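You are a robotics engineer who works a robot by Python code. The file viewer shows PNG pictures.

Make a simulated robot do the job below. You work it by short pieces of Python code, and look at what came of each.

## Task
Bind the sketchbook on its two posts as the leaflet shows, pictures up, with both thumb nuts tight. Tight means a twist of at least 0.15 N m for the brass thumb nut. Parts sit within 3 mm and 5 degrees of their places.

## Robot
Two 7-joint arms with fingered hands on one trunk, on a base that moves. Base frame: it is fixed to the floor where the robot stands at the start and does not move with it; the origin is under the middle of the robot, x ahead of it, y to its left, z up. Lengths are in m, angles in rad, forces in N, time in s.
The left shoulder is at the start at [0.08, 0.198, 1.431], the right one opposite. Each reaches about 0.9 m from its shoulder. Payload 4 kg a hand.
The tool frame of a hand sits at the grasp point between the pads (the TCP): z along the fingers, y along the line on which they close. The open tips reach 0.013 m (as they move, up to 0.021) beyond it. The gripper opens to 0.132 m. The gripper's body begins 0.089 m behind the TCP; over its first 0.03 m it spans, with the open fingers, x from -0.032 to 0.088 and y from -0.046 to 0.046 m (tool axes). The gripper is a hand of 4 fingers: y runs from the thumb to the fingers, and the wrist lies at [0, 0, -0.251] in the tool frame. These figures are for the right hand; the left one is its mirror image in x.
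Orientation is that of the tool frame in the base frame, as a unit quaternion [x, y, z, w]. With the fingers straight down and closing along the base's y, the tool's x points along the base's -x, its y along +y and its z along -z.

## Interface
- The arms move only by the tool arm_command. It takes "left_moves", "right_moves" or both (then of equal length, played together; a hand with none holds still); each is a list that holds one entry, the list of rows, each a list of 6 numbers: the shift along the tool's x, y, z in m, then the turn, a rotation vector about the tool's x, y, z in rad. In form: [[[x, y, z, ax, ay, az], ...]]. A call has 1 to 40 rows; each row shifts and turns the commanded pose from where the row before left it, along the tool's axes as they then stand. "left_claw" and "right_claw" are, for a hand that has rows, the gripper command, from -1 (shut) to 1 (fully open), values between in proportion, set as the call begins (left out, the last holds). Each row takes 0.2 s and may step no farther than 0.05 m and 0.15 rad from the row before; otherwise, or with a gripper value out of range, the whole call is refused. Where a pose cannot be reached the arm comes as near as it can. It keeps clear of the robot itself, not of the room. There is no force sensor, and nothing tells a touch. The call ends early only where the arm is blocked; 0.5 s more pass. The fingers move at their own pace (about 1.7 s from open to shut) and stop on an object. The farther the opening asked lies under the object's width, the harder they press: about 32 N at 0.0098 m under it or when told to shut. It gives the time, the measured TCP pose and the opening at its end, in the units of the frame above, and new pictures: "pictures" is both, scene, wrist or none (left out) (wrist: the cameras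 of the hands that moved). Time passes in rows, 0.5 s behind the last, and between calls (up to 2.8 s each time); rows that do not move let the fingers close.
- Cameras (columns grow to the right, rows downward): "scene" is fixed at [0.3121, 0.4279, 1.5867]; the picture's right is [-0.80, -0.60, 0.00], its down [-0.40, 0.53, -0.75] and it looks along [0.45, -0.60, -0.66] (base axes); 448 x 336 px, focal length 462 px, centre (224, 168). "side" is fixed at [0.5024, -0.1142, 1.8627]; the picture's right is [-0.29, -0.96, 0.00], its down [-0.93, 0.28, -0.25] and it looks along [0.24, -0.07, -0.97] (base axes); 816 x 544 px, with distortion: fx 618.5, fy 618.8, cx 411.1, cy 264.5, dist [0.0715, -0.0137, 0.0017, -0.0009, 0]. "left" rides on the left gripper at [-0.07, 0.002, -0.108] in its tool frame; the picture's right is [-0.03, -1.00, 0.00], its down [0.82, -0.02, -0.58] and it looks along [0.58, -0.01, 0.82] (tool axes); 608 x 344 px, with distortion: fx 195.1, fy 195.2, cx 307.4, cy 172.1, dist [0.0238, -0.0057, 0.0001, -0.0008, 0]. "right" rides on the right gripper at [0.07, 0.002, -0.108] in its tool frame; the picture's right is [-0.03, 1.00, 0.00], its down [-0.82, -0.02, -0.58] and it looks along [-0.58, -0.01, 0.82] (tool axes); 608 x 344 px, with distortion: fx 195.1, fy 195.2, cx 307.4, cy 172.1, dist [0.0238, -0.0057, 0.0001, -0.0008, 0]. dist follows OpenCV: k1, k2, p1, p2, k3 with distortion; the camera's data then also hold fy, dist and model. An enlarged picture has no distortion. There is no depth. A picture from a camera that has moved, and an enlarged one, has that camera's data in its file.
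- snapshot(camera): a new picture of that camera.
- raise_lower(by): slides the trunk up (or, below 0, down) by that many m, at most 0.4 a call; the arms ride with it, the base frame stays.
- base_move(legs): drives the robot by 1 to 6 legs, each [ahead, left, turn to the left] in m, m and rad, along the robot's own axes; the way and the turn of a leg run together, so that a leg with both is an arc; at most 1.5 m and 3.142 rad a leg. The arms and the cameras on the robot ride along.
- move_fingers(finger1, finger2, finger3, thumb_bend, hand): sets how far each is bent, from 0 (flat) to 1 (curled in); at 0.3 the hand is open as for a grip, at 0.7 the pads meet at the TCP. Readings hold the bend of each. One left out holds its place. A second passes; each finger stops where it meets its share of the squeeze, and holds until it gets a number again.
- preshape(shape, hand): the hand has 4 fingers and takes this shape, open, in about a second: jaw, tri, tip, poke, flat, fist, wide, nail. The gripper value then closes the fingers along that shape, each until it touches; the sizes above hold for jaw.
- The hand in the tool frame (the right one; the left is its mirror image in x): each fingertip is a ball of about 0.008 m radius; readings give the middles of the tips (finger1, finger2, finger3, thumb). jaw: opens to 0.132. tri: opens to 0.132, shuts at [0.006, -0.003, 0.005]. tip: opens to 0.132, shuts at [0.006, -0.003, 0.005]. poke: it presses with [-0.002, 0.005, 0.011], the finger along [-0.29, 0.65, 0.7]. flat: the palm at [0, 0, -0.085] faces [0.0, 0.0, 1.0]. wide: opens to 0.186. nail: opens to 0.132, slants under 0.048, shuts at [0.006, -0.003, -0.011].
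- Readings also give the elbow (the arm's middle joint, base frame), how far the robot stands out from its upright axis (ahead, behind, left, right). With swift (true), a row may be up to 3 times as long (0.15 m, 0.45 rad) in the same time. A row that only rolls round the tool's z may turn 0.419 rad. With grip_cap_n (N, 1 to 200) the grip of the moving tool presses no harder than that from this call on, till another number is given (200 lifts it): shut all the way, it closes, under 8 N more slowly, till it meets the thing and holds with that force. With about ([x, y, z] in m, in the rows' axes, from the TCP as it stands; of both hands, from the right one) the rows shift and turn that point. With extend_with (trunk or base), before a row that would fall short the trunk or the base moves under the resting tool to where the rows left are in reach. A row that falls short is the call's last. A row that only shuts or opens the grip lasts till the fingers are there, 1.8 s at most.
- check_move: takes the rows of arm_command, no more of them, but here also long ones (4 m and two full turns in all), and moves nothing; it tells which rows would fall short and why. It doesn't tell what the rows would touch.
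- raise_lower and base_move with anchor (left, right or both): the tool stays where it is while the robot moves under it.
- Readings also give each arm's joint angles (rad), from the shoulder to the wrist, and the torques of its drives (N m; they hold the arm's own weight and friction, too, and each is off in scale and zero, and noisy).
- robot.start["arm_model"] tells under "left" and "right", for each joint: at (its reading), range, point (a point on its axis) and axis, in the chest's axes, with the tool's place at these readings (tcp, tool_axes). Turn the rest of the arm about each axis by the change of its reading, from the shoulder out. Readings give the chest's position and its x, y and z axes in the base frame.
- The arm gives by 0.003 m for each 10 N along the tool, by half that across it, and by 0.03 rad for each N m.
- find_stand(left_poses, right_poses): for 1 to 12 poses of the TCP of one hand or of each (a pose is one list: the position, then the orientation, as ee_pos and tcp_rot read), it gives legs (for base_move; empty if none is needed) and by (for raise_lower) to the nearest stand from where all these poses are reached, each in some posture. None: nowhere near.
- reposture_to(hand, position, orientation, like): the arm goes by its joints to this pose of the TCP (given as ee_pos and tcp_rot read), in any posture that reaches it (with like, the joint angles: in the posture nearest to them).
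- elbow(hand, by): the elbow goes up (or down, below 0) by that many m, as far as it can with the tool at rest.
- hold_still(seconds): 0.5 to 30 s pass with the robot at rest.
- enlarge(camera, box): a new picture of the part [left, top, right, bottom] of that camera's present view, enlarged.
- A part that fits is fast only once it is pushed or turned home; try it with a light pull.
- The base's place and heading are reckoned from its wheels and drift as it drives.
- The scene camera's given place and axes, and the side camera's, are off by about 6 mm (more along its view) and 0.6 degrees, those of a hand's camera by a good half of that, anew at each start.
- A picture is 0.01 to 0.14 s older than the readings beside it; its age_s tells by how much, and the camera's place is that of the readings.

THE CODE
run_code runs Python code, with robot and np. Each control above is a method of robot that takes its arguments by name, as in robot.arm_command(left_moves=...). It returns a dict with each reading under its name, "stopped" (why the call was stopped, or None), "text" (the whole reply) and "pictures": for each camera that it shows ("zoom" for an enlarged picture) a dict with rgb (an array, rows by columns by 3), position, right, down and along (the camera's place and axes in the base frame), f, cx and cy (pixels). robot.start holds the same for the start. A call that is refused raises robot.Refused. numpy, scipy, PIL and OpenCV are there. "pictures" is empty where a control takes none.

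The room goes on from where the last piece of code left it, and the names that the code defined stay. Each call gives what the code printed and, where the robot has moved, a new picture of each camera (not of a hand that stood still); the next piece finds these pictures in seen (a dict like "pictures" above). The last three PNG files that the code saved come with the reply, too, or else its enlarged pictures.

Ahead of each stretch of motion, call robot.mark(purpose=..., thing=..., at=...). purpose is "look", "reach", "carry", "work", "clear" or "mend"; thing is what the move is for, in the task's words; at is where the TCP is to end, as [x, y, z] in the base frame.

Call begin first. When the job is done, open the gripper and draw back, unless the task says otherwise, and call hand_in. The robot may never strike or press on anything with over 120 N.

Request:
begin()

```text
The code runs in /workdir/runs/start0.
clock: 0.0
left_ee_pos: [0.3853, 0.0504, 1.0376]
left_tcp_rot: [0.001, 1.0, -0.001, -0.001]
left_finger_gap: 0.132
left_shape: jaw
left_bend: [0.3, 0.3, 0.3, 0.3]
left_fingertips: [[-0.0189, 0.0736, 0.0044], [0.018, 0.074, 0.0054], [0.0183, -0.0742, 0.0052], [-0.0184, -0.0737, 0.0053]]
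left_joint angles: [-0.45, -0.548, 1.26, 1.328, 1.92, 2.782, -2.344]
left_joint torques: [0.24, 6.68, 12.8, 6.89, -0.09, 0.01, -0.04]
left_elbow: [0.1235, 0.1747, 1.1831]
right_ee_pos: [0.3791, -0.2589, 1.0356]
right_tcp_rot: [0.0, 1.0, -0.001, -0.001]
right_finger_gap: 0.132
right_shape: jaw
right_bend: [0.3, 0.3, 0.3, 0.3]
right_fingertips: [[0.018, 0.0739, 0.0048], [-0.018, 0.0749, 0.0041], [-0.0185, -0.0739, 0.0049], [0.0178, -0.0746, 0.0051]]
right_joint angles: [0.199, -0.693, 1.288, 1.449, 1.908, 2.796, 0.138]
right_joint torques: [-0.14, 5.9, 11.17, 6.56, -0.02, 0.16, -0.09]
right_elbow: [0.0964, -0.2026, 1.1826]
trunk travel left (down, up): [-0.84, 0.0]
robot x, y, heading: [-0.0, -0.0006, -0.002]
stands out: [0.48, 0.275, 0.311, 0.341]
chest position: [0.0019, 0.0005, 1.4299]
chest axes: [[1.0, 0.0, -0.0012], [0.0, 1.0, 0.0004], [0.0012, -0.0004, 1.0]]
at 0 s; pictures: scene, right, left, side
```

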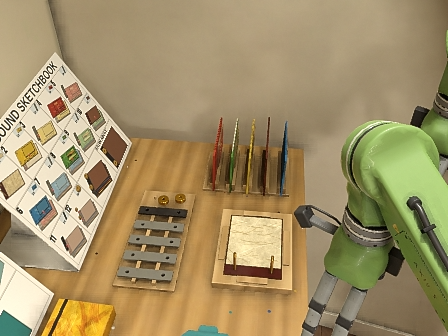

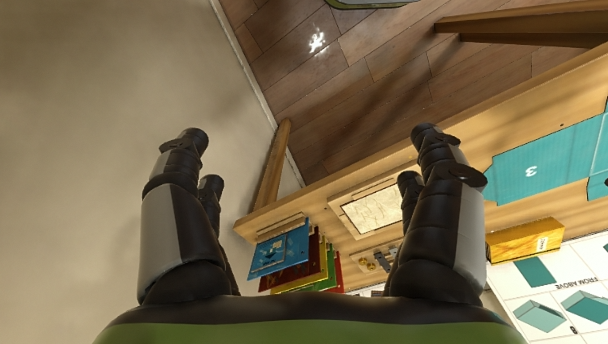

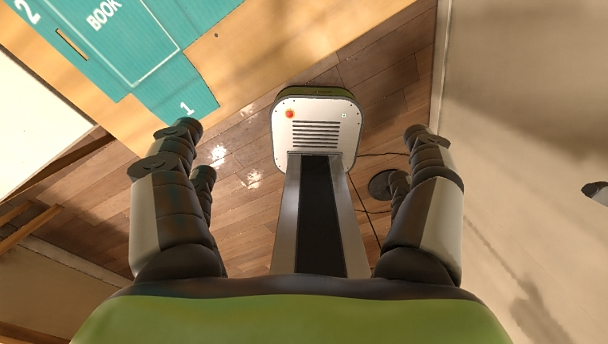

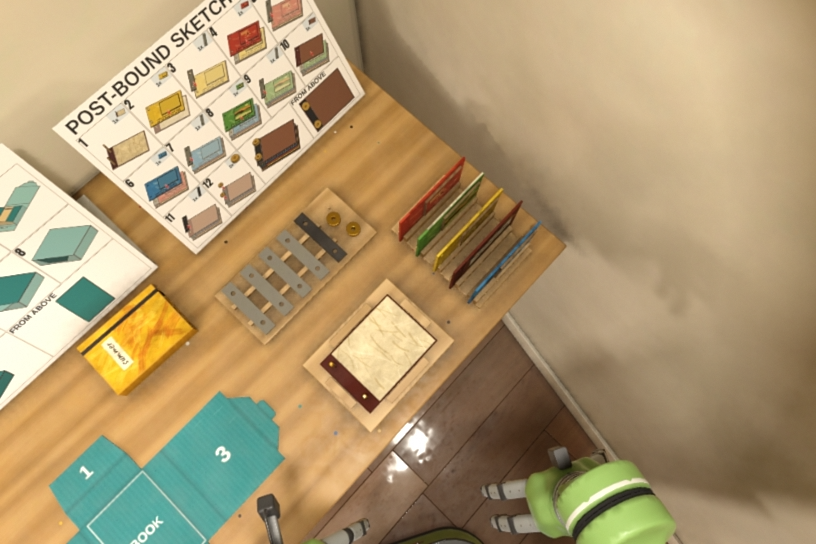

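```python
import numpy as np, cv2
from PIL import Image
print(robot.start.keys())
print(robot.start['arm_model'])
for k,v in robot.start['pictures'].items():
    print(k,{a:b for a,b in v.items() if a!='rgb'})
def save(img,name): Image.fromarray(img).save(name)
r=robot.enlarge(camera='side',box=[50,0,380,260])
z=r['pictures']['zoom']; print(z['rgb'].shape,{a:b for a,b in z.items() if a!='rgb'})
save(z['rgb'],'a.png')
r=robot.enlarge(camera='scene',box=[0,40,150,280])
save(r['pictures']['zoom']['rgb'],'b.png')
r=robot.enlarge(camera='side',box=[200,140,580,440])
save(r['pictures']['zoom']['rgb'],'c.png')
```

```text
dict_keys(['stopped', 'text', 'clock', 'left_ee_pos', 'left_tcp_rot', 'left_finger_gap', 'left_shape', 'left_bend', 'left_fingertips', 'left_joint angles', 'left_joint torques', 'left_elbow', 'right_ee_pos', 'right_tcp_rot', 'right_finger_gap', 'right_shape', 'right_bend', 'right_fingertips', 'right_joint angles', 'right_joint torques', 'right_elbow', 'trunk travel left (down, up)', 'robot x, y, heading', 'stands out', 'chest position', 'chest axes', 'pictures', 'arm_model'])
{'left': {'at': [-0.45012, -0.54786, 1.25978, 1.32767, 1.91899, 2.7824, -2.3431], 'range': [[-1.8675, 1.8675], [-1.15192, 2.16421], [-0.45379, 1.65806], [0.03491, 2.56563], [-2.86234, 2.86234], [-2.86234, 2.86234], [-3.00197, 3.00197]], 'point': [[0.0782, 0.1981, 0.1002], [0.0783, 0.1981, 0.0002], [-0.0003, 0.2361, -0.1433], [0.1232, 0.1764, -0.2468], [0.2163, 0.1315, -0.2347], [0.3828, 0.051, -0.1407], [0.3829, 0.051, -0.2107]], 'axis': [[-0.0012, 0.0004, 1.0], [-0.4351, -0.9004, -0.0002], [-0.4351, -0.9004, -0.0002], [-0.4351, -0.9004, -0.0002], [-0.8027, 0.388, -0.4529], [-0.6049, 0.6204, 0.4993], [-0.0012, 0.0004, 1.0]], 'slides': [False, False, False, False, False, False, False], 'tcp':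 [0.3831, 0.0509, -0.3921], 'tool_axes': [[-1.0, -0.0001, -0.0012], [-0.0001, 1.0, -0.0003], [0.0012, -0.0004, -1.0]]}, 'right': {'at': [0.19914, -0.69307, 1.2877, 1.4488, 1.9073, 2.79532, 0.13736], 'range': [[-1.8675, 1.8675], [-1.15192, 2.16421], [-0.45379, 1.65806], [0.03491, 2.56563], [-2.86234, 2.86234], [-2.86234, 2.86234], [-3.00197, 3.00197]], 'point': [[0.0782, -0.1969, 0.1004], [0.0783, -0.197, 0.0003], [-0.0267, -0.1758, -0.129], [0.0949, -0.2004, -0.2478], [0.1962, -0.2208, -0.2353], [0.3772, -0.2573, -0.1406], [0.3773, -0.2574, -0.2106]], 'axis': [[0.0012, -0.0004, -1.0], [-0.1979, -0.9802, 0.0002], [-0.1979, -0.9802, 0.0002], [-0.1979, -0.9802, 0.0002], [0.8721, -0.176, 0.4565], [0.8585, 0.1183, -0.4989], [0.0015, -0.0004, -1.0]], 'slides': [False, False, False, False, False, False, False], 'tcp': [0.3775, -0.2574, -0.3919], 'tool_axes': [[-1.0, 0.0001, -0.0015], [0.0001, 1.0, -0.0004], [0.0015, -0.0004, -1.0]]}}
scene {'position': array([0.3121, 0.4279, 1.5867]), 'right': array([-0.7987, -0.6017,  0.    ]), 'down': array([-0.3996,  0.5305, -0.7476]), 'along': array([ 0.4498, -0.5971, -0.6642]), 'f': 461.6, 'cx': 224.0, 'cy': 168.0, 'age_s': 0.043}
right {'position': array([ 0.3097, -0.2558,  1.1442]), 'right': array([2.550e-02, 9.997e-01, 6.000e-04]), 'down': array([ 0.8164, -0.0211,  0.5772]), 'along': array([ 0.577 , -0.0142, -0.8166]), 'f': 195.1, 'cx': 307.4, 'cy': 172.1, 'fy': 195.2, 'dist': array([ 0.0238, -0.0057,  0.0001, -0.0008,  0.    ]), 'model': 'radial', 'age_s': 0.037}
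left {'position': array([0.4551, 0.0491, 1.1446]), 'right': array([ 2.570e-02, -9.997e-01, -5.000e-04]), 'down': array([-0.8153, -0.0213,  0.5787]), 'along': array([-0.5785, -0.0145, -0.8155]), 'f': 195.1, 'cx': 307.4, 'cy': 172.1, 'fy': 195.2, 'dist': array([ 0.0238, -0.0057,  0.0001, -0.0008,  0.    ]), 'model': 'radial', 'age_s': 0.051}
side {'position': array([ 0.5024, -0.1142,  1.8627]), 'right': array([-0.2902, -0.957 ,  0.    ]), 'down': array([-0.9267,  0.2811, -0.2495]), 'along': array([ 0.2388, -0.0724, -0.9684]), 'f': 618.5, 'cx': 411.1, 'cy': 264.5, 'fy': 618.8, 'dist': array([ 0.0715, -0.0137,  0.0017, -0.0009,  0.    ]), 'model': 'radial', 'age_s': 0.052}
(542, 816, 3) {'position': array([ 0.5024, -0.1142,  1.8627]), 'right': array([-0.2902, -0.957 ,  0.    ]), 'down': array([-0.9267,  0.2811, -0.2495]), 'along': array([ 0.2388, -0.0724, -0.9684]), 'f': 1303.1, 'cx': 811.9, 'cy': 551.2, 'age_s': 0.052}
at 0 s; pictures: a.png, b.png, c.png
```

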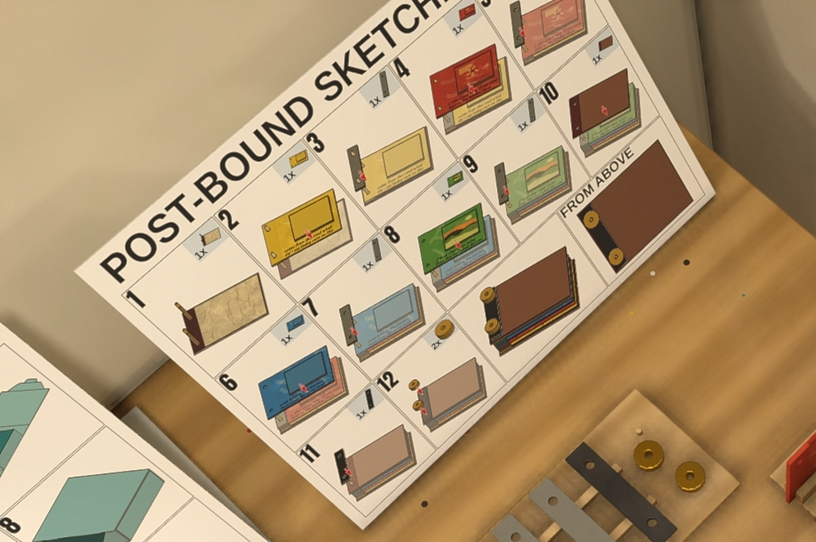

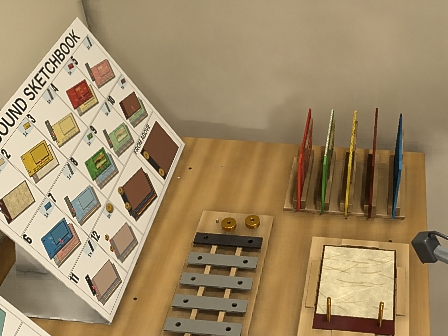

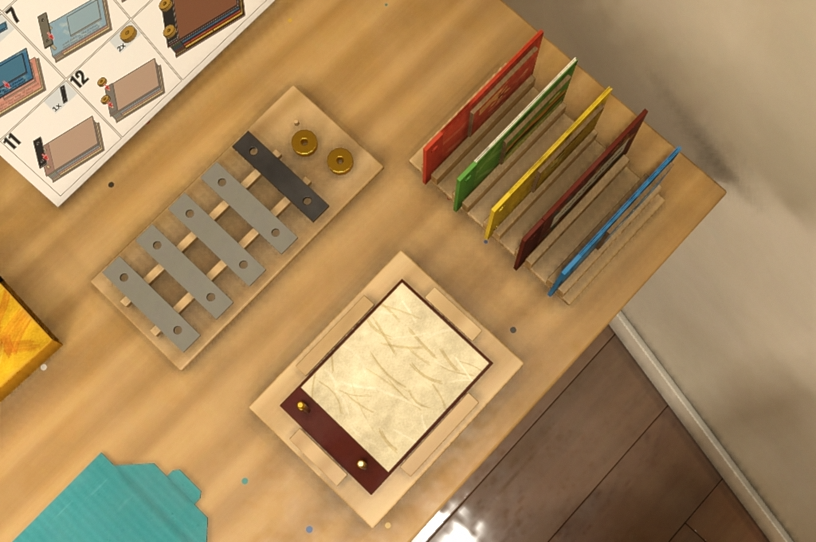

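```python
def zoom(cam,box,name=None):
    z=robot.enlarge(camera=cam,box=box)['pictures']['zoom']
    if name: save(z['rgb'],name)
    return z
z1=zoom('side',[80,70,216,170],'a.png')
z2=zoom('side',[180,0,330,100],'b.png')
z3=zoom('side',[130,125,280,245],'c.png')
```

```text
at 0 s; pictures: a.png, b.png, c.png
```

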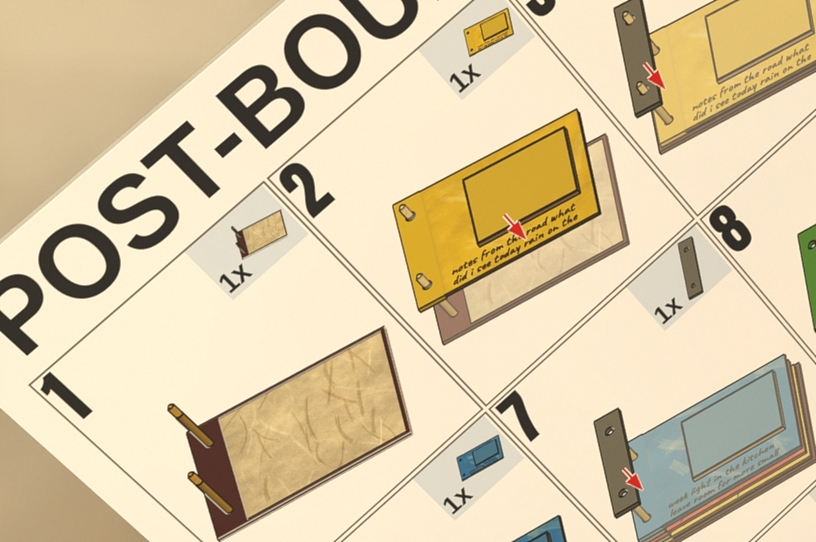

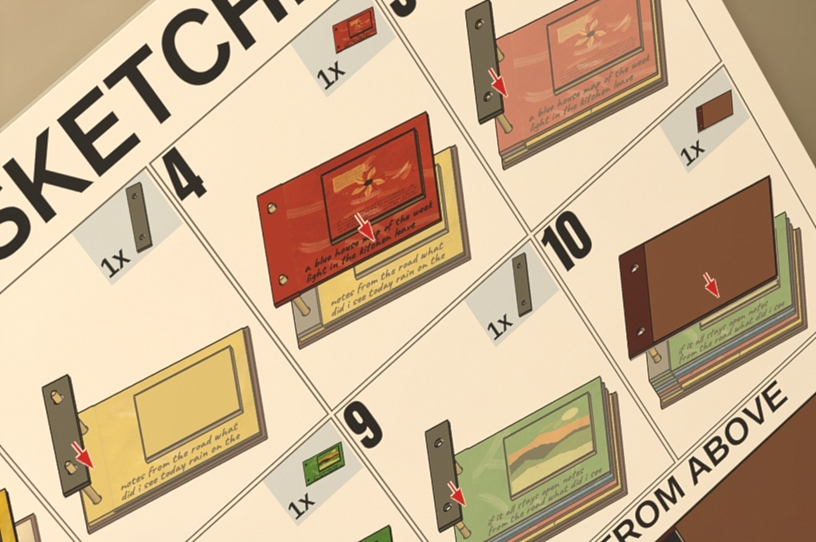

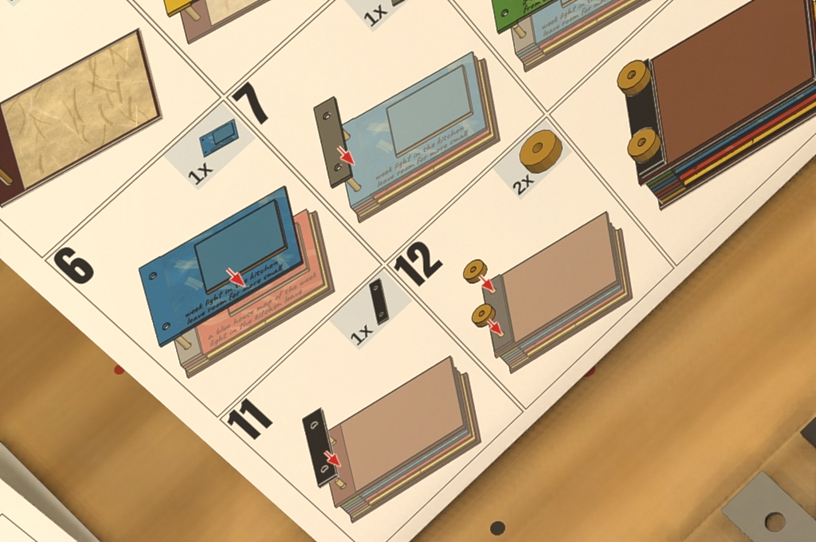

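```python
z1=zoom('side',[215,55,365,175],'a.png')
z2=zoom('side',[385,150,555,315],'b.png')
z3=zoom('scene',[195,105,305,205],'c.png')
```

```text
at 0 s; pictures: a.png, b.png, c.png
```

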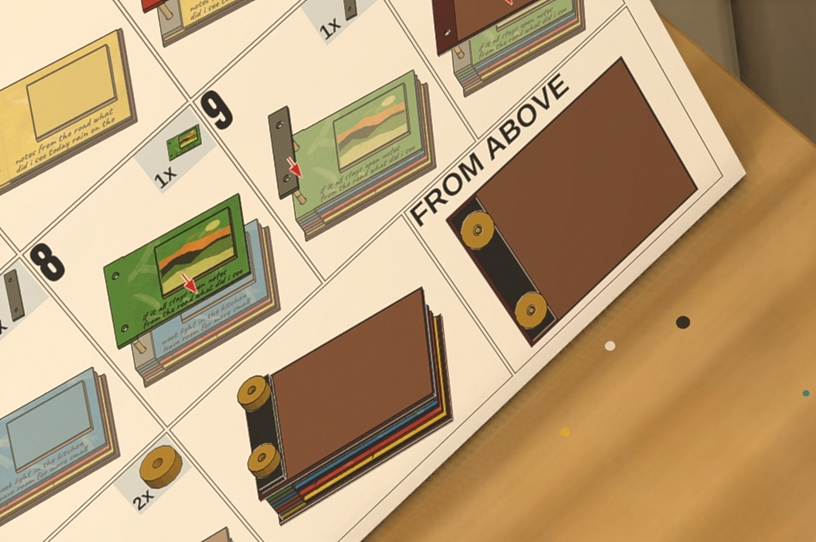

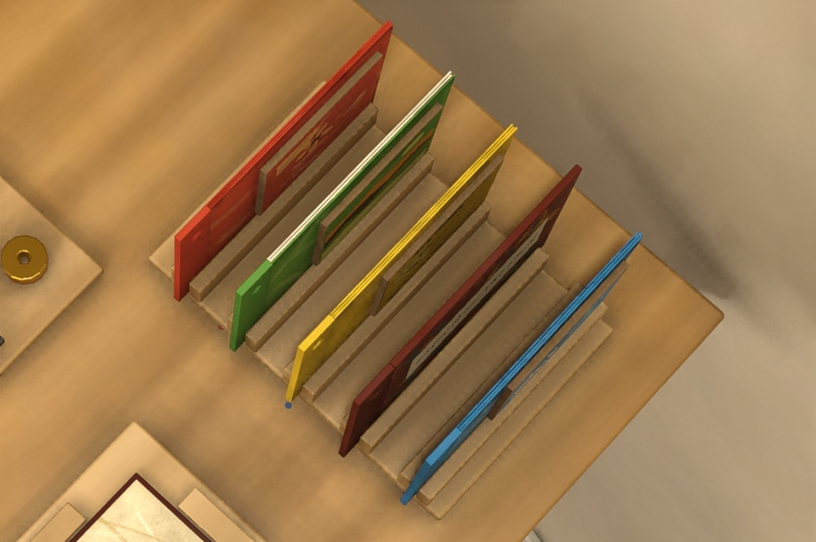

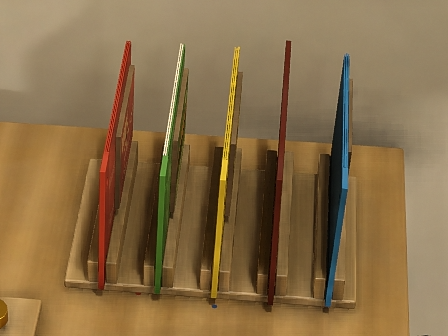

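```python
Z={}
Z['jig_side']=zoom('side',[295,270,465,440],'a.png')
Z['tray_side']=zoom('side',[205,178,385,352],'b.png')
Z['jig_scene']=zoom('scene',[200,200,310,300],'c.png')
for k,z in Z.items(): print(k,z['rgb'].shape,z['f'],z['cx'],z['cy'])
```

```text
jig_side (542, 816, 3) 1986.8 507.3 -17.6
tray_side (542, 816, 3) 1930.0 767.4 269.4
jig_scene (336, 448, 3) 1550.9 119.8 -107.5
at 0 s; pictures: a.png, b.png, c.png
```

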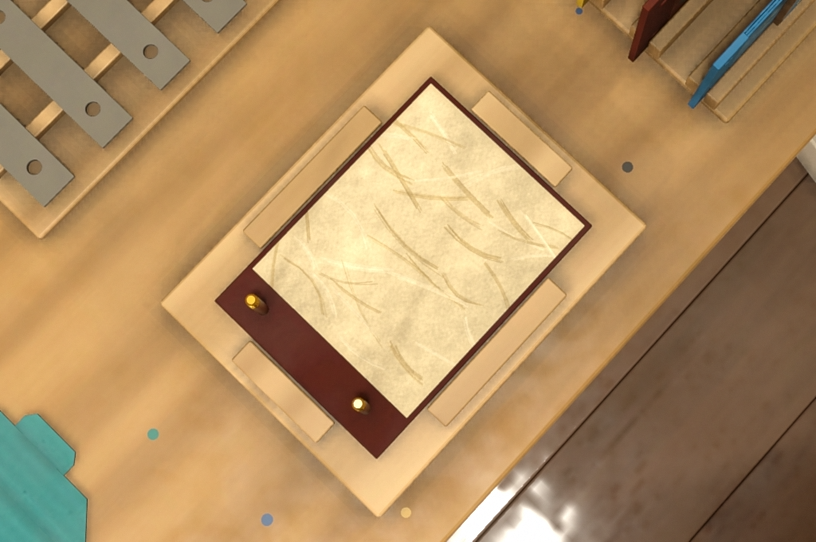

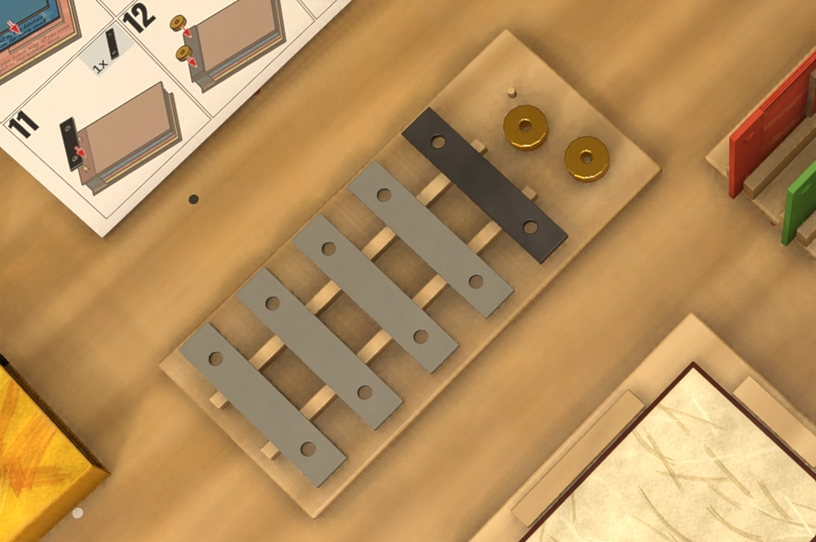

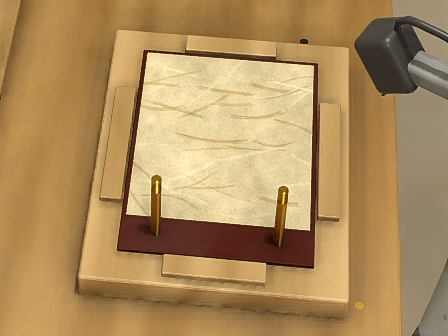

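```python
from scipy.spatial.transform import Rotation as Rot
np.set_printoptions(precision=4,suppress=True,linewidth=160)
def ray(c,u,v):
    if 'dist' in c and c['dist'] is not None:
        K=np.array([[c['f'],0,c['cx']],[0,c.get('fy',c['f']),c['cy']],[0,0,1]])
        p=cv2.undistortPoints(np.array([[[u,v]]],float),K,np.array(c['dist']))[0,0]
        x,y=p
    else:
        x=(u-c['cx'])/c['f'];y=(v-c['cy'])/c['f']
    d=np.array(c['along'])+x*np.array(c['right'])+y*np.array(c['down'])
    return np.array(c['position']),d/np.linalg.norm(d)
def proj(c,P):
    d=np.array(P)-c['position']
    x=d@c['right'];y=d@c['down'];z=d@c['along']
    x=x/z;y=y/z
    if 'dist' in c and c['dist'] is not None:
        k1,k2,p1,p2,k3=c['dist'];r2=x*x+y*y
        s=1+k1*r2+k2*r2*r2+k3*r2**3
        x,y=x*s+2*p1*x*y+p2*(r2+2*x*x),y*s+p1*(r2+2*y*y)+2*p2*x*y
    return np.stack([c['cx']+c['f']*x,c['cy']+c.get('fy',c['f'])*y],-1)
def tri(obs):
    A=np.zeros((3,3));b=np.zeros(3);rs=[]
    for c,u,v in obs:
        o,d=ray(c,u,v);M=np.eye(3)-np.outer(d,d);A+=M;b+=M@o;rs.append((o,M))
    P=np.linalg.solve(A,b)
    return P,[round(float(np.linalg.norm(M@(P-o))),4) for o,M in rs]
def onz(c,u,v,z):
    o,d=ray(c,u,v);return o+d*(z-o[2])/d[2]
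a,b=Z['jig_side'],Z['jig_scene']
pts={'cov_spine_far':((215,300),(118,249)),'cov_spine_near':((377,458),(314,267)),'cov_fore_far':((431,77),(144,50)),'cov_fore_near':((592,226),(318,63)),
'post_far_top':((251,300),(156,178)),'post_near_top':((358,404),(284,189)),
'jig1':((163,302),(79,277)),'jig2':((378,515),(349,303)),'jig3':((430,28),(117,30)),'jig4':((645,226),(349,47))}
T={}
for k,(p,q) in pts.items():
    T[k]=tri([(a,*p),(b,*q)]);print(k,*T[k])
Z['rack_side']=zoom('side',[385,150,555,315],'a.png')
Z['rack_scene']=zoom('scene',[195,105,305,205])
Z['tray_scene']=zoom('scene',[100,180,210,300],'b.png')
```

```text
cov_spine_far [0.6371 0.0008 0.8333] [0.0016, 0.0016]
cov_spine_near [ 0.538  -0.0567  0.8345] [0.0004, 0.0004]
cov_fore_far [ 0.719  -0.1379  0.8287] [0.0006, 0.0006]
cov_fore_near [ 0.6192 -0.1954  0.8313] [0.0004, 0.0004]
post_far_top [ 0.6259 -0.0214  0.8847] [0.0008, 0.0008]
post_near_top [ 0.5633 -0.0577  0.8858] [0.0003, 0.0003]
jig1 [0.6447 0.0273 0.8293] [0.0012, 0.0012]
jig2 [ 0.5108 -0.0495  0.8319] [0.0009, 0.0009]
jig3 [ 0.7461 -0.1449  0.8245] [0.0002, 0.0002]
jig4 [ 0.6114 -0.222   0.8286] [0.0003, 0.0003]
at 0 s; pictures: a.png, b.png
```

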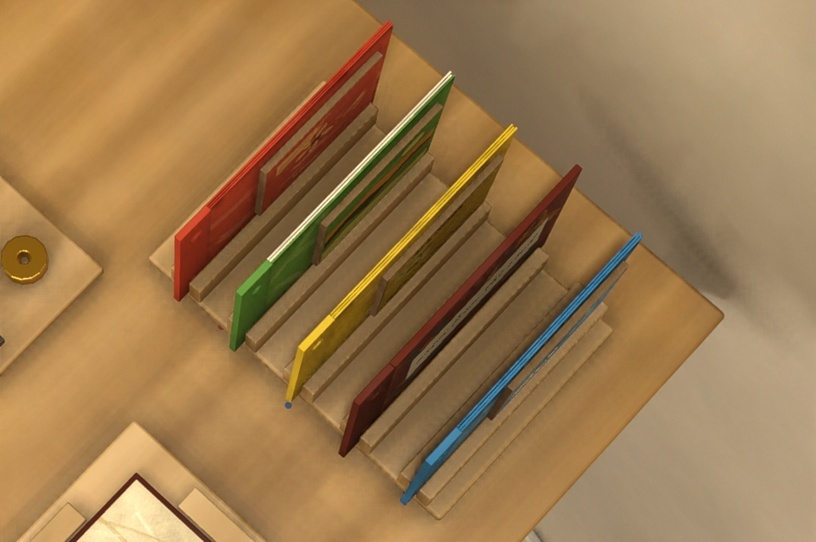

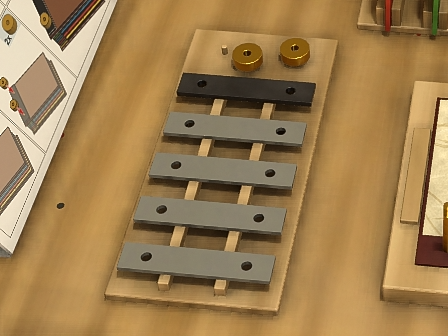

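```python
Z['rackA']=zoom('side',[388,185,478,275],'a.png')
Z['rackB']=zoom('side',[440,195,550,310],'b.png')
Z['rackC']=zoom('right',[235,205,355,300],'c.png')
```

```text
at 0 s; pictures: a.png, b.png, c.png
```

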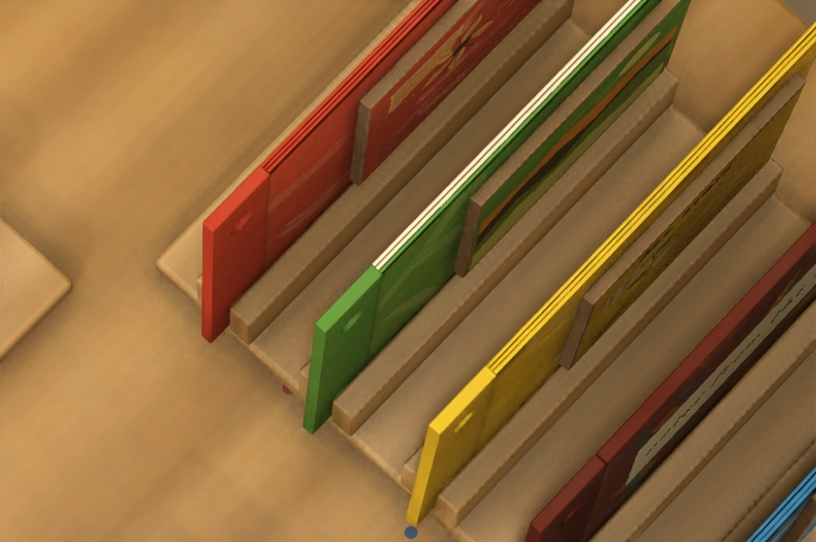

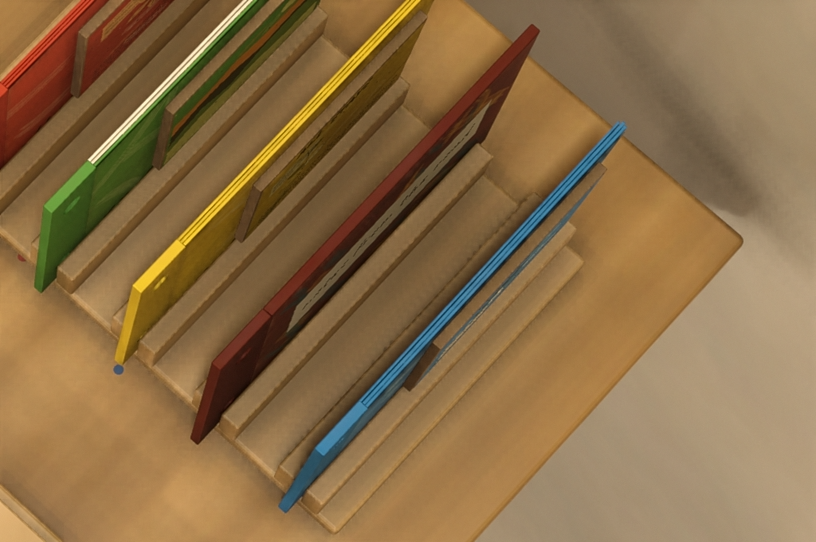

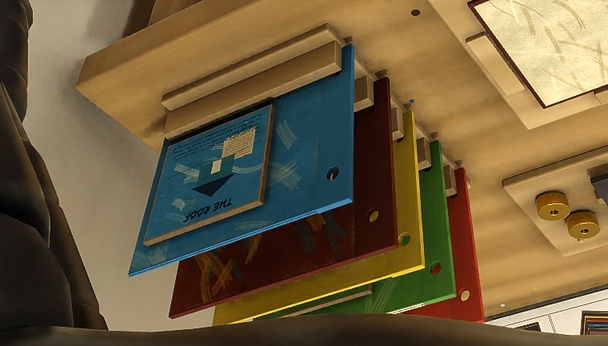

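```python
import time
S0=robot.start['pictures']
th=np.radians(30.3)
Xt=np.array([np.cos(th),np.sin(th),0]);Yt=np.array([-np.sin(th),np.cos(th),0]);Zt=np.array([0,0,1.])
O=np.array([0.5946,-0.0396,0])
Rt=np.stack([Xt,Yt,Zt],1)
def toT(P): return (np.array(P)-O)@Rt
def toB(p): return O+np.array(p)@Rt.T
for k in T: print(k,toT(T[k][0]))
a,b=Z['rack_side'],Z['rack_scene']
pts={'red_ts':((177,237),(103,166)),'red_tf':((390,23),(128,41)),'red_bs':((177,299),(101,290)),
'green_ts':((237,292),(164,178)),'green_tf':((451,74),(182,44)),'green_bs':((233,350),(157,295)),
'yel_ts':((301,348),(221,179)),'yel_tf':((514,126),(237,46)),'yel_bs':((290,401),(214,299)),
'cov_ts':((356,402),(280,174)),'cov_tf':((578,167),(288,41)),'cov_bs':((342,455),(271,304)),
'blue_ts':((429,462),(345,190)),'blue_tf':((639,235),(347,54)),'blue_bs':((405,503),(328,308)),
'table_corner':((724,316),(404,149)),'rack_c1':((150,259),(66,283)),'rack_c2':((440,519),(355,303))}
for k,(p,q) in pts.items():
    T[k]=tri([(a,*p),(b,*q)]);print(k,toT(T[k][0]),T[k][1])
a,b=Z['tray_side'],Z['tray_scene']
pts={'s1a':((215,358),(146,257)),'s1b':((308,449),(247,266)),'s2a':((273,303),(161,209)),'s2b':((365,392),(259,218)),
's3a':((329,249),(176,165)),'s3b':((421,336),(270,173)),'s4a':((384,195),(189,124)),'s4b':((476,282),(281,131)),
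'ka':((438,142),(202,84)),'kb':((530,227),(290,91)),'n1':((525,126),(247,53)),'n2':((586,157),(295,48)),'peg':((511,91),(224,47)),
'trayc':((160,365),(106,295)),'trayd':((662,170),(338,39))}
for k,(p,q) in pts.items():
    T[k]=tri([(a,*p),(b,*q)]);print(k,toT(T[k][0]),T[k][1])
sd=S0['side']
for uv in [(505,320),(560,395),(600,450)]: print('skirt',toT(onz(sd,*uv,0)))
for uv in [(312,538),(430,398),(565,245),(195,252),(365,97)]: print('edge',toT(onz(sd,*uv,0.81)))
lf=S0['left'];rt=S0['right']
for uv in [(385,185),(272,110),(360,112),(315,85),(428,130),(437,10)]: print('left floor',uv,onz(lf,*uv,0),toT(onz(lf,*uv,0)))
for uv in [(284,122),(272,128),(215,10),(410,25)]: print('right floor',uv,toT(onz(rt,*uv,0)))
print('robot',toT([0,0,0]))
```

```text
cov_spine_far [0.0571 0.0135 0.8333]
cov_spine_near [-0.0575  0.0138  0.8345]
cov_fore_far [ 0.0578 -0.1476  0.8287]
cov_fore_near [-0.0573 -0.1469  0.8313]
post_far_top [ 0.0362 -0.0001  0.8847]
post_near_top [-0.0362  0.0002  0.8858]
jig1 [0.077  0.0325 0.8293]
jig2 [-0.0774  0.0337  0.8319]
jig3 [ 0.0777 -0.1673  0.8245]
jig4 [-0.0775 -0.166   0.8286]
red_ts [ 0.1063 -0.2328  0.9281] [0.0006, 0.0006]
red_tf [ 0.1082 -0.3905  0.9175] [0.0, 0.0]
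red_bs [ 0.1099 -0.2339  0.8119] [0.0009, 0.0009]
green_ts [ 0.0666 -0.2335  0.9214] [0.0015, 0.0015]
green_tf [ 0.0678 -0.3904  0.9181] [0.0003, 0.0003]
green_bs [ 0.0691 -0.2336  0.8117] [0.0003, 0.0003]
yel_ts [ 0.0269 -0.2336  0.9237] [0.0005, 0.0005]
yel_tf [ 0.0268 -0.3902  0.9197] [0.0006, 0.0006]
yel_bs [ 0.0282 -0.2335  0.8124] [0.0001, 0.0001]
cov_ts [-0.0114 -0.2289  0.9357] [0.0005, 0.0005]
cov_tf [-0.0105 -0.3932  0.9251] [0.001, 0.001]
cov_bs [-0.012  -0.2297  0.8158] [0.0001, 0.0001]
blue_ts [-0.0546 -0.2337  0.9222] [0.0006, 0.0006]
blue_tf [-0.0543 -0.3885  0.9204] [0.0012, 0.0012]
blue_bs [-0.0526 -0.2338  0.8123] [0.0006, 0.0006]
table_corner [-0.1097 -0.4311  0.8014] [0.0014, 0.0014]
rack_c1 [ 0.1364 -0.241   0.8091] [0.0011, 0.0011]
rack_c2 [-0.0715 -0.2397  0.8136] [0.0009, 0.0009]
s1a [0.2473 0.0287 0.8317] [0.0029, 0.0029]
s1b [0.1742 0.0289 0.833 ] [0.0023, 0.0023]
s2a [ 0.2475 -0.0141  0.8307] [0.0022, 0.0022]
s2b [ 0.1747 -0.0137  0.8316] [0.0021, 0.0021]
s3a [ 0.2475 -0.0564  0.8296] [0.0022, 0.0022]
s3b [ 0.1752 -0.0563  0.8304] [0.0019, 0.0019]
s4a [ 0.2484 -0.0991  0.8276] [0.0021, 0.0021]
s4b [ 0.175  -0.0984  0.8298] [0.0017, 0.0017]
ka [ 0.2484 -0.1415  0.828 ] [0.002, 0.002]
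kb [ 0.1759 -0.1412  0.8288] [0.0013, 0.0013]
n1 [ 0.2202 -0.1819  0.8257] [0.0016, 0.0016]
n2 [ 0.182  -0.1921  0.8258] [0.0017, 0.0017]
peg [ 0.2428 -0.1924  0.8196] [0.0017, 0.0017]
trayc [0.2717 0.0527 0.8167] [0.0032, 0.0032]
trayd [ 0.1496 -0.2181  0.8139] [0.0005, 0.0005]
skirt [-0.1179 -0.4362  0.    ]
skirt [-0.3789 -0.3774  0.    ]
skirt [-0.5574 -0.3362  0.    ]
edge [-0.1181  0.2095  0.81  ]
edge [-0.1112 -0.0706  0.81  ]
edge [-0.1079 -0.4277  0.81  ]
edge [0.3601 0.0236 0.81  ]
edge [ 0.3517 -0.3964  0.81  ]
left floor (385, 185) [-0.4605 -0.558   0.    ] [-1.1725  0.0847  0.    ]
left floor (272, 110) [0.0831 0.2473 0.    ] [-0.2969  0.5057  0.    ]
left floor (360, 112) [ 0.0847 -0.2698  0.    ] [-0.5564  0.0585  0.    ]
left floor (315, 85) [0.2254 0.0022 0.    ] [-0.2977  0.2224  0.    ]
left floor (428, 130) [-0.0178 -0.7102  0.    ] [-0.8671 -0.27    0.    ]
left floor (437, 10) [ 0.547  -0.5288  0.    ] [-0.2879 -0.3984  0.    ]
right floor (284, 122) [-0.0582 -0.3928  0.    ]
right floor (272, 128) [-0.0659 -0.4783  0.    ]
right floor (215, 10) [-0.6398 -0.3516  0.    ]
right floor (410, 25) [-0.1267  0.3773  0.    ]
robot [-0.4934  0.3342  0.    ]
at 0 s; pictures: none, as the robot has not moved
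```

```python
Z['hand_scene']=zoom('scene',[270,180,448,336],'a.png')
Z['floor']=zoom('side',[440,290,700,544],'b.png')
Z['lfloor']=zoom('left',[240,0,480,260],'c.png')
```

```text
at 0 s; pictures: a.png, b.png, c.png
```

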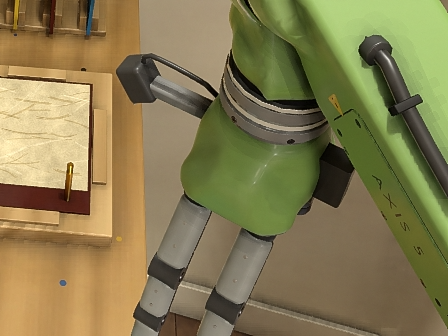

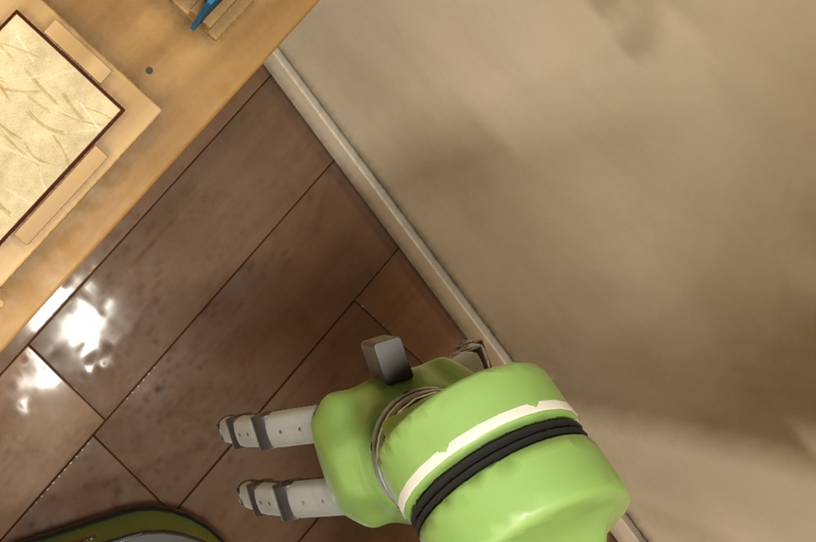

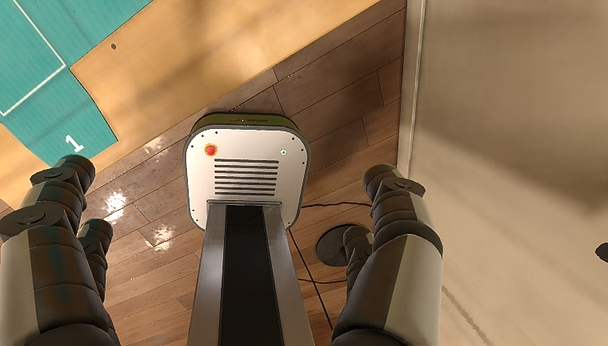

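```python
c=Z['floor']
for uv in [(264,66),(400,250),(465,338)]: print('skirt foot',toT(onz(c,*uv,0)))
c=Z['lfloor']
for uv in [(408,5),(398,160)]: print('skirt foot L',toT(onz(c,*uv,0)))
for uv in [(248,110),(185,140),(310,150),(190,220),(298,215)]: print('base',onz(c,*uv,0.15),onz(c,*uv,0.28))
AM=robot.start['arm_model']
def fk_chest(side,q,full=False):
    m=AM[side];Tm=np.eye(4);pts=[];axs=[]
    for i in range(7):
        p=np.array(m['point'][i]);ax=np.array(m['axis'][i]);ax=ax/np.linalg.norm(ax)
        pts.append(Tm[:3,:3]@p+Tm[:3,3]);axs.append(Tm[:3,:3]@ax)
        R=Rot.from_rotvec(ax*(q[i]-m['at'][i])).as_matrix()
        A=np.eye(4);A[:3,:3]=R;A[:3,3]=p-R@p;Tm=Tm@A
    R0=Rot.from_matrix(np.array(m['tool_axes']).T).as_matrix()
    P=Tm[:3,:3]@np.array(m['tcp'])+Tm[:3,3];R=Tm[:3,:3]@R0
    return (P,R,np.array(pts),np.array(axs)) if full else (P,R)
def ik_chest(side,P,R,q0,it=60):
    q=np.array(q0,float);rg=np.array(AM[side]['range']);mid=rg.mean(1);w=(rg[:,1]-rg[:,0])/2
    for k in range(it):
        p,r,pts,axs=fk_chest(side,q,True)
        e=np.r_[P-p,0.3*Rot.from_matrix(R@r.T).as_rotvec()]
        J=np.vstack([np.cross(axs,p-pts).T,0.3*axs.T])
        Ji=J.T@np.linalg.inv(J@J.T+1e-4*np.eye(6))
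        g=-0.1*((q-mid)/w)**5
        dq=Ji@e+(np.eye(7)-Ji@J)@g
        dq*=min(1,0.3/max(1e-9,abs(dq).max()))
        q=np.clip(q+dq,rg[:,0]+0.01,rg[:,1]-0.01)
        if np.linalg.norm(e)<1e-4 and k>3: break
    return q,np.linalg.norm(e)
def frame(z,x):
    z=np.array(z,float);z/=np.linalg.norm(z);x=np.array(x,float);x=x-z*(x@z);x/=np.linalg.norm(x)
    return np.stack([x,np.cross(z,x),z],1)
def chestT(stand):  # stand: Xt,Yt,heading(rel. table),z
    return np.array([stand[0],stand[1],stand[3]]),Rot.from_euler('z',stand[2]).as_matrix()
def ikT(side,p,R,stand,q0):
    c,Rc=chestT(stand);return ik_chest(side,Rc.T@(np.array(p)-c),Rc.T@R,q0)
qL0=np.array(AM['left']['at']);qR0=np.array(AM['right']['at'])
Rdn_R=frame([0,0,-1],[0,1,0])   # right: camera on the spine side
Rdn_L=frame([0,0,-1],[0,-1,0])  # left: camera on the spine side
for stand in [(-0.40,0.05,0,1.43),(-0.40,0.05,0,1.30),(-0.40,0.05,0,1.22),(-0.36,0.03,0,1.28),(-0.38,0.08,-0.25,1.28)]:
    print(stand)
    for side,nm,p,R in [('right','red',[0.107,-0.35,0.90],Rdn_R),('right','blue',[-0.054,-0.35,0.90],Rdn_R),('right','blueup',[-0.054,-0.35,1.05],Rdn_R),('right','s1',[0.21,0.03,0.83],Rdn_R),('right','post',[0,0,0.84],Rdn_R),('right','nut',[0.22,-0.18,0.82],Rdn_R),('left','post',[0,-0.04,0.84],Rdn_L),('left','s1',[0.21,0.03,0.83],Rdn_L),('left','k',[0.21,-0.14,0.83],Rdn_L)]:
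        q,e=ikT(side,p,R,stand,qL0 if side=='left' else qR0);print('  ',side,nm,q.round(2),round(e,4))
```

```text
skirt foot [-0.1107 -0.429   0.    ]
skirt foot [-0.4104 -0.3634  0.    ]
skirt foot [-0.5468 -0.3336  0.    ]
skirt foot L [-0.267  -0.4074  0.    ]
skirt foot L [-0.8129 -0.2891  0.    ]
base [ 0.2601 -0.003   0.15  ] [0.2856 0.0038 0.28  ]
base [0.1495 0.2275 0.15  ] [0.1894 0.2042 0.28  ]
base [ 0.1238 -0.2486  0.15  ] [ 0.1671 -0.2097  0.28  ]
base [-0.2111  0.2348  0.15  ] [-0.1241  0.2105  0.28  ]
base [-0.1715 -0.2515  0.15  ] [-0.0896 -0.2122  0.28  ]
(-0.4, 0.05, 0, 1.43)
   right red [0.44 0.35 0.13 1.25 2.4  2.14 1.96] 0.0
   right blue [ 0.65 -0.16  0.29  1.71  2.27  2.34  1.62] 0.0
   right blueup [ 0.65 -0.59  1.34  1.29  1.89  2.82  1.24] 0.0001
   right s1 [-0.32  0.8  -0.09  0.57  2.71  1.51  2.99] 0.0338
   right post [-0.43  0.03 -0.    1.65  2.45  2.06  2.88] 0.0001
   right nut [ 0.06  0.94 -0.18  0.39  2.77  1.34  2.7 ] 0.0031
   left post [-0.73  0.25  0.04  1.31  2.5   1.96  0.09] 0.0
   left s1 [-0.39  0.92 -0.15  0.45  2.74  1.43 -0.01] 0.0271
   left k [-0.63  1.   -0.17  0.42  2.76  1.42  0.27] 0.0945
(-0.4, 0.05, 0, 1.3)
   right red [0.44 0.24 0.56 1.23 1.93 2.77 1.49] 0.0001
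   right blue [ 0.65 -0.53  1.19  1.38  1.91  2.79  1.26] 0.0001
   right blueup [ 0.89  0.12  0.75  0.8  -0.79  2.85 -2.63] 0.8743
   right s1 [-0.32  0.79 -0.1   1.03  2.42  2.12  2.74] 0.0001
   right post [-0.43 -0.12  0.42  1.74  1.91  2.8   2.34] 0.0001
   right nut [ 0.06  0.67 -0.02  1.08  2.4   2.15  2.33] 0.0
   left post [-0.73  0.22  0.21  1.57  2.03  2.65 -0.38] 0.0
   left s1 [-0.39  0.81 -0.02  0.85  2.47  2.02 -0.29] 0.0
   left k [-0.63  1.14 -0.15  0.45  2.65  1.69  0.14] 0.0462
(-0.4, 0.05, 0, 1.22)
   right red [0.44 0.09 1.2  0.75 1.88 2.82 1.44] 0.0001
   right blue [ 0.65 -0.75  1.65  1.05  1.82  2.85  1.17] 0.0647
   right blueup [ 0.85  1.14 -0.16  1.16 -2.85  2.85 -2.99] 0.5976
   right s1 [-0.32  0.78 -0.    1.15  2.15  2.51  2.47] 0.0
   right post [-0.43 -0.5   1.3   1.25  1.88  2.82  2.31] 0.0001
   right nut [0.06 0.67 0.09 1.19 2.12 2.55 2.06] 0.0
   left post [-0.73 -0.08  1.02  1.1   1.89  2.81 -0.52] 0.0001
   left s1 [-0.39  0.82  0.04  1.02  2.23  2.4  -0.52] 0.0
   left k [-0.63  1.23 -0.13  0.47  2.56  1.89  0.05] 0.0266
(-0.36, 0.03, 0, 1.28)
   right red [ 0.44 -0.09  1.03  1.11  1.89  2.82  1.45] 0.0
   right blue [ 0.68 -0.79  1.38  1.46  1.88  2.82  1.2 ] 0.0
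   right blueup [ 0.89  0.89 -0.15  1.23 -2.85  2.85 -2.99] 0.6386
   right s1 [-0.38  0.65 -0.04  1.25  2.26  2.36  2.64] 0.0
   right post [-0.54 -0.36  0.77  1.64  1.89  2.81  2.43] 0.0001
   right nut [0.03 0.5  0.06 1.33 2.22 2.42 2.19] 0.0
   left post [-0.76 -0.08  0.59  1.53  1.9   2.8  -0.48] 0.0001
   left s1 [-0.38  0.57  0.13  1.15  2.27  2.34 -0.48] 0.0
   left k [-0.64  1.15 -0.13  0.42  2.61  1.74  0.11] 0.0002
(-0.38, 0.08, -0.25, 1.28)
   right red [0.2  0.41 0.49 1.13 1.95 2.75 1.51] 0.0001
   right blue [ 0.38 -0.41  1.26  1.19  1.89  2.81  1.26] 0.0001
   right blueup [ 0.66 -0.3   1.63  0.04  0.06  2.85 -1.78] 0.852
   right s1 [-0.53  0.91 -0.12  0.88  2.45  2.06  2.72] 0.0001
   right post [-0.6  -0.14  0.64  1.55  1.9   2.81  2.25] 0.0001
   right nut [-0.16  0.84 -0.08  0.92  2.44  2.08  2.35] 0.0001
   left post [-0.6  -0.07  0.56  1.55  1.88  2.82 -0.41] 0.0
   left s1 [-0.2   0.51  0.15  1.22  2.23  2.4  -0.46] 0.0
   left k [-0.45  1.08 -0.14  0.58  2.56  1.84  0.12] 0.0001
at 0 s; pictures: none, as the robot has not moved
```

```python
# wrist housing estimate
st=robot.start
cp=np.array(st['chest position']);cR=np.array(st['chest axes']).T
P,R,pts,axs=fk_chest('right',st['right_joint angles'],True)
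W=cp+cR@pts[5];a6=cR@axs[5]
img=Z['floor']['rgb'].copy()
for t in [0,0.025,0.05,0.075,0.1,0.125,0.15]:
    u=proj(Z['floor'],W-t*a6);cv2.circle(img,tuple(int(x) for x in u),4,(255,0,0),-1)
for t in [0,0.05,0.089,0.15,0.2]:
    u=proj(Z['floor'],np.array(st['right_ee_pos'])+[0,0,t]);cv2.circle(img,tuple(int(x) for x in u),4,(0,0,255),-1)
Rr=Rot.from_quat(st['right_tcp_rot']).as_matrix()
for f in st['right_fingertips']:
    u=proj(Z['floor'],np.array(st['right_ee_pos'])+Rr@f);cv2.circle(img,tuple(int(x) for x in u),3,(0,255,255),-1)
save(img,'a.png')
print(np.linalg.norm(W-0.08*a6-Z['floor']['position'])/Z['floor']['f'])
def margin(side,q):
    rg=np.array(AM[side]['range']);return np.minimum(q-rg[:,0],rg[:,1]-q)
for stand in [(-0.38,0.05,-0.216,1.43),(-0.38,0.05,-0.216,1.38),(-0.38,0.05,-0.216,1.33),(-0.35,0.04,-0.216,1.38),(-0.33,0.04,-0.216,1.38),(-0.33,0.04,-0.216,1.43),(-0.35,0.04,-0.216,1.34)]:
    print(stand)
    for side,nm,p,R in [('right','red',[0.107,-0.35,0.90],Rdn_R),('right','blue',[-0.054,-0.35,0.90],Rdn_R),('right','blueup',[-0.054,-0.35,1.03],Rdn_R),('right','post',[0,0,0.87],Rdn_R),('right','nut',[0.22,-0.18,0.82],Rdn_R),('left','post',[0,-0.04,0.84],Rdn_L),('left','postup',[0,-0.04,0.94],Rdn_L),('left','s1',[0.21,0.03,0.83],Rdn_L),('left','k',[0.21,-0.14,0.83],Rdn_L),('left','nut',[0.22,-0.18,0.82],Rdn_L)]:
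        q,e=ikT(side,p,R,stand,qL0 if side=='left' else qR0)
        P_,R_,pts,axs=fk_chest(side,q,True);c,Rc=chestT(stand)
        H=c+Rc@(pts[5]+0.09*axs[5]*(-1 if side=='right' else 1))
        print('  ',side,nm,q.round(2),round(e,4),'wall',round((H[1]+0.47+0.22*H[0])*0.977,3) if side=='right' else '')
```

```text
0.0004383219244503904
(-0.38, 0.05, -0.216, 1.43)
   right red [0.18 0.43 0.08 1.18 2.43 2.09 2.03] 0.0 wall 0.092
   right blue [ 0.36 -0.11  0.28  1.68  2.28  2.34  1.7 ] 0.0001 wall 0.079
   right blueup [ 0.36 -0.46  1.15  1.36  1.89  2.81  1.31] 0.0001 wall 0.109
   right post [-0.65  0.12 -0.01  1.65  2.37  2.19  2.8 ] 0.0 wall 0.382
   right nut [-0.18  1.16 -0.3   0.14  2.84  1.16  2.8 ] 0.0232 wall 0.249
   left post [-0.58  0.05  0.07  1.53  2.46  2.04  0.11] 0.0001 wall 
   left postup [-0.58  0.03  0.2   1.74  2.09  2.58 -0.25] 0.0 wall 
   left s1 [-0.18  0.61 -0.05  0.84  2.63  1.68 -0.11] 0.0 wall 
   left k [-0.45  0.83 -0.09  0.58  2.71  1.52  0.24] 0.0405 wall 
   left nut [-0.49  0.91 -0.13  0.49  2.75  1.45  0.32] 0.0742 wall 
(-0.38, 0.05, -0.216, 1.38)
   right red [0.18 0.41 0.16 1.27 2.28 2.34 1.88] 0.0 wall 0.101
   right blue [ 0.36 -0.17  0.45  1.69  2.07  2.61  1.49] 0.0 wall 0.095
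   right blueup [ 0.36 -0.61  1.54  1.11  1.88  2.83  1.3 ] 0.0001 wall 0.11
   right post [-0.65  0.13  0.01  1.77  2.18  2.47  2.61] 0.0 wall 0.385
   right nut [-0.18  0.96 -0.14  0.46  2.7   1.51  2.66] 0.0002 wall 0.255
   left post [-0.58  0.03  0.13  1.65  2.31  2.29 -0.04] 0.0 wall 
   left postup [-0.58 -0.15  0.63  1.57  1.88  2.83 -0.47] 0.0 wall 
   left s1 [-0.18  0.53  0.03  1.03  2.51  1.94 -0.23] 0.0 wall 
   left k [-0.45  1.25 -0.3   0.15  2.79  1.29  0.31] 0.0208 wall 
   left nut [-0.49  0.94 -0.11  0.53  2.7   1.58  0.26] 0.051 wall 
(-0.38, 0.05, -0.216, 1.33)
   right red [0.18 0.4  0.25 1.32 2.08 2.6  1.68] 0.0001 wall 0.115
   right blue [ 0.36 -0.34  0.86  1.52  1.91  2.79  1.33] 0.0001 wall 0.108
   right blueup [ 0.37 -0.76  1.65  0.94  1.76  2.85  1.16] 0.142 wall 0.115
   right post [-0.65 -0.    0.35  1.68  1.94  2.77  2.37] 0.0 wall 0.393
   right nut [-0.18  0.82 -0.1   0.82  2.54  1.88  2.51] 0.0001 wall 0.259
   left post [-0.58  0.03  0.2   1.74  2.09  2.58 -0.25] 0.0 wall 
   left postup [-0.58 -0.37  1.17  1.25  1.89  2.82 -0.46] 0.0 wall 
   left s1 [-0.18  0.49  0.11  1.15  2.38  2.17 -0.36] 0.0 wall 
   left k [-0.45  1.11 -0.16  0.39  2.67  1.6   0.19] 0.0003 wall 
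   left nut [-0.49  0.97 -0.08  0.57  2.64  1.71  0.2 ] 0.0309 wall 
(-0.35, 0.04, -0.216, 1.38)
   right red [0.19 0.28 0.22 1.39 2.21 2.43 1.81] 0.0 wall 0.106
   right blue [ 0.39 -0.27  0.48  1.78  2.06  2.63  1.45] 0.0 wall 0.098
   right blueup [ 0.39 -0.77  1.59  1.23  1.87  2.84  1.26] 0.0 wall 0.113
   right post [-0.71  0.07  0.01  1.85  2.16  2.5   2.65] 0.0 wall 0.384
   right nut [-0.2   0.71 -0.09  0.86  2.59  1.78  2.57] 0.0001 wall 0.258
   left post [-0.62 -0.05  0.13  1.75  2.29  2.31 -0.01] 0.0 wall 
   left postup [-0.62 -0.29  0.73  1.6   1.89  2.81 -0.41] 0.0001 wall 
   left s1 [-0.18  0.39  0.08  1.18  2.46  2.03 -0.28] 0.0 wall 
   left k [-0.46  0.92 -0.14  0.56  2.66  1.6   0.2 ] 0.0001 wall 
   left nut [-0.51  1.29 -0.33  0.09  2.82  1.21  0.4 ] 0.0262 wall 
(-0.33, 0.04, -0.216, 1.38)
   right red [0.21 0.2  0.26 1.45 2.18 2.47 1.76] 0.0 wall 0.11
   right blue [ 0.43 -0.33  0.49  1.82  2.06  2.63  1.41] 0.0 wall 0.101
   right blueup [ 0.43 -0.87  1.63  1.28  1.92  2.79  1.27] 0.0001 wall 0.112
   right post [-0.74  0.02  0.01  1.91  2.14  2.52  2.66] 0.0 wall 0.384
   right nut [-0.2   0.59 -0.05  1.    2.55  1.87  2.52] 0.0 wall 0.259
   left post [-0.67 -0.09  0.12  1.8   2.29  2.32  0.03] 0.0 wall 
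   left postup [-0.67 -0.34  0.76  1.63  1.89  2.82 -0.37] 0.0001 wall 
   left s1 [-0.2   0.31  0.11  1.27  2.44  2.08 -0.29] 0.0 wall 
   left k [-0.49  0.78 -0.09  0.75  2.61  1.74  0.17] 0.0 wall 
   left nut [-0.53  1.21 -0.28  0.18  2.79  1.29  0.39] 0.0168 wall 
(-0.33, 0.04, -0.216, 1.43)
   right red [0.21 0.23 0.16 1.38 2.35 2.22 1.93] 0.0 wall 0.098
   right blue [ 0.43 -0.26  0.29  1.82  2.27  2.35  1.62] 0.0 wall 0.085
   right blueup [ 0.43 -0.67  1.21  1.5   1.89  2.81  1.25] 0.0001 wall 0.114
   right post [-0.74  0.   -0.01  1.79  2.35  2.22  2.87] 0.0001 wall 0.381
   right nut [-0.2   0.69 -0.12  0.76  2.67  1.59  2.65] 0.0001 wall 0.256
   left post [-0.67 -0.07  0.08  1.67  2.44  2.07  0.19] 0.0 wall 
   left postup [-0.67 -0.08  0.18  1.89  2.04  2.65 -0.22] 0.0 wall 
   left s1 [-0.2   0.36  0.03  1.13  2.56  1.84 -0.17] 0.0 wall 
   left k [-0.49  1.05 -0.24  0.27  2.79  1.27  0.35] 0.0063 wall 
   left nut [-0.53  1.2  -0.32  0.11  2.85  1.13  0.45] 0.0373 wall 
(-0.35, 0.04, -0.216, 1.34)
   right red [0.19 0.26 0.33 1.41 2.03 2.65 1.63] 0.0 wall 0.119
   right blue [ 0.39 -0.4   0.78  1.67  1.89  2.82  1.28] 0.0001 wall 0.111
   right blueup [ 0.39 -0.92  1.65  1.13  1.77  2.85  1.14] 0.1271 wall 0.119
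   right post [-0.71 -0.04  0.28  1.79  1.95  2.75  2.44] 0.0001 wall 0.39
   right nut [-0.2   0.66 -0.05  1.01  2.49  1.99  2.47] 0.0 wall 0.261
   left post [-0.62 -0.05  0.18  1.83  2.11  2.56 -0.19] 0.0 wall 
   left postup [-0.62 -0.47  1.15  1.37  1.89  2.82 -0.42] 0.0001 wall 
   left s1 [-0.18  0.36  0.15  1.27  2.35  2.22 -0.39] 0.0 wall 
   left k [-0.46  0.82 -0.08  0.8   2.55  1.87  0.09] 0.0 wall 
   left nut [-0.51  1.31 -0.31  0.14  2.77  1.33  0.35] 0.0108 wall
at 0 s; pictures: a.png
```

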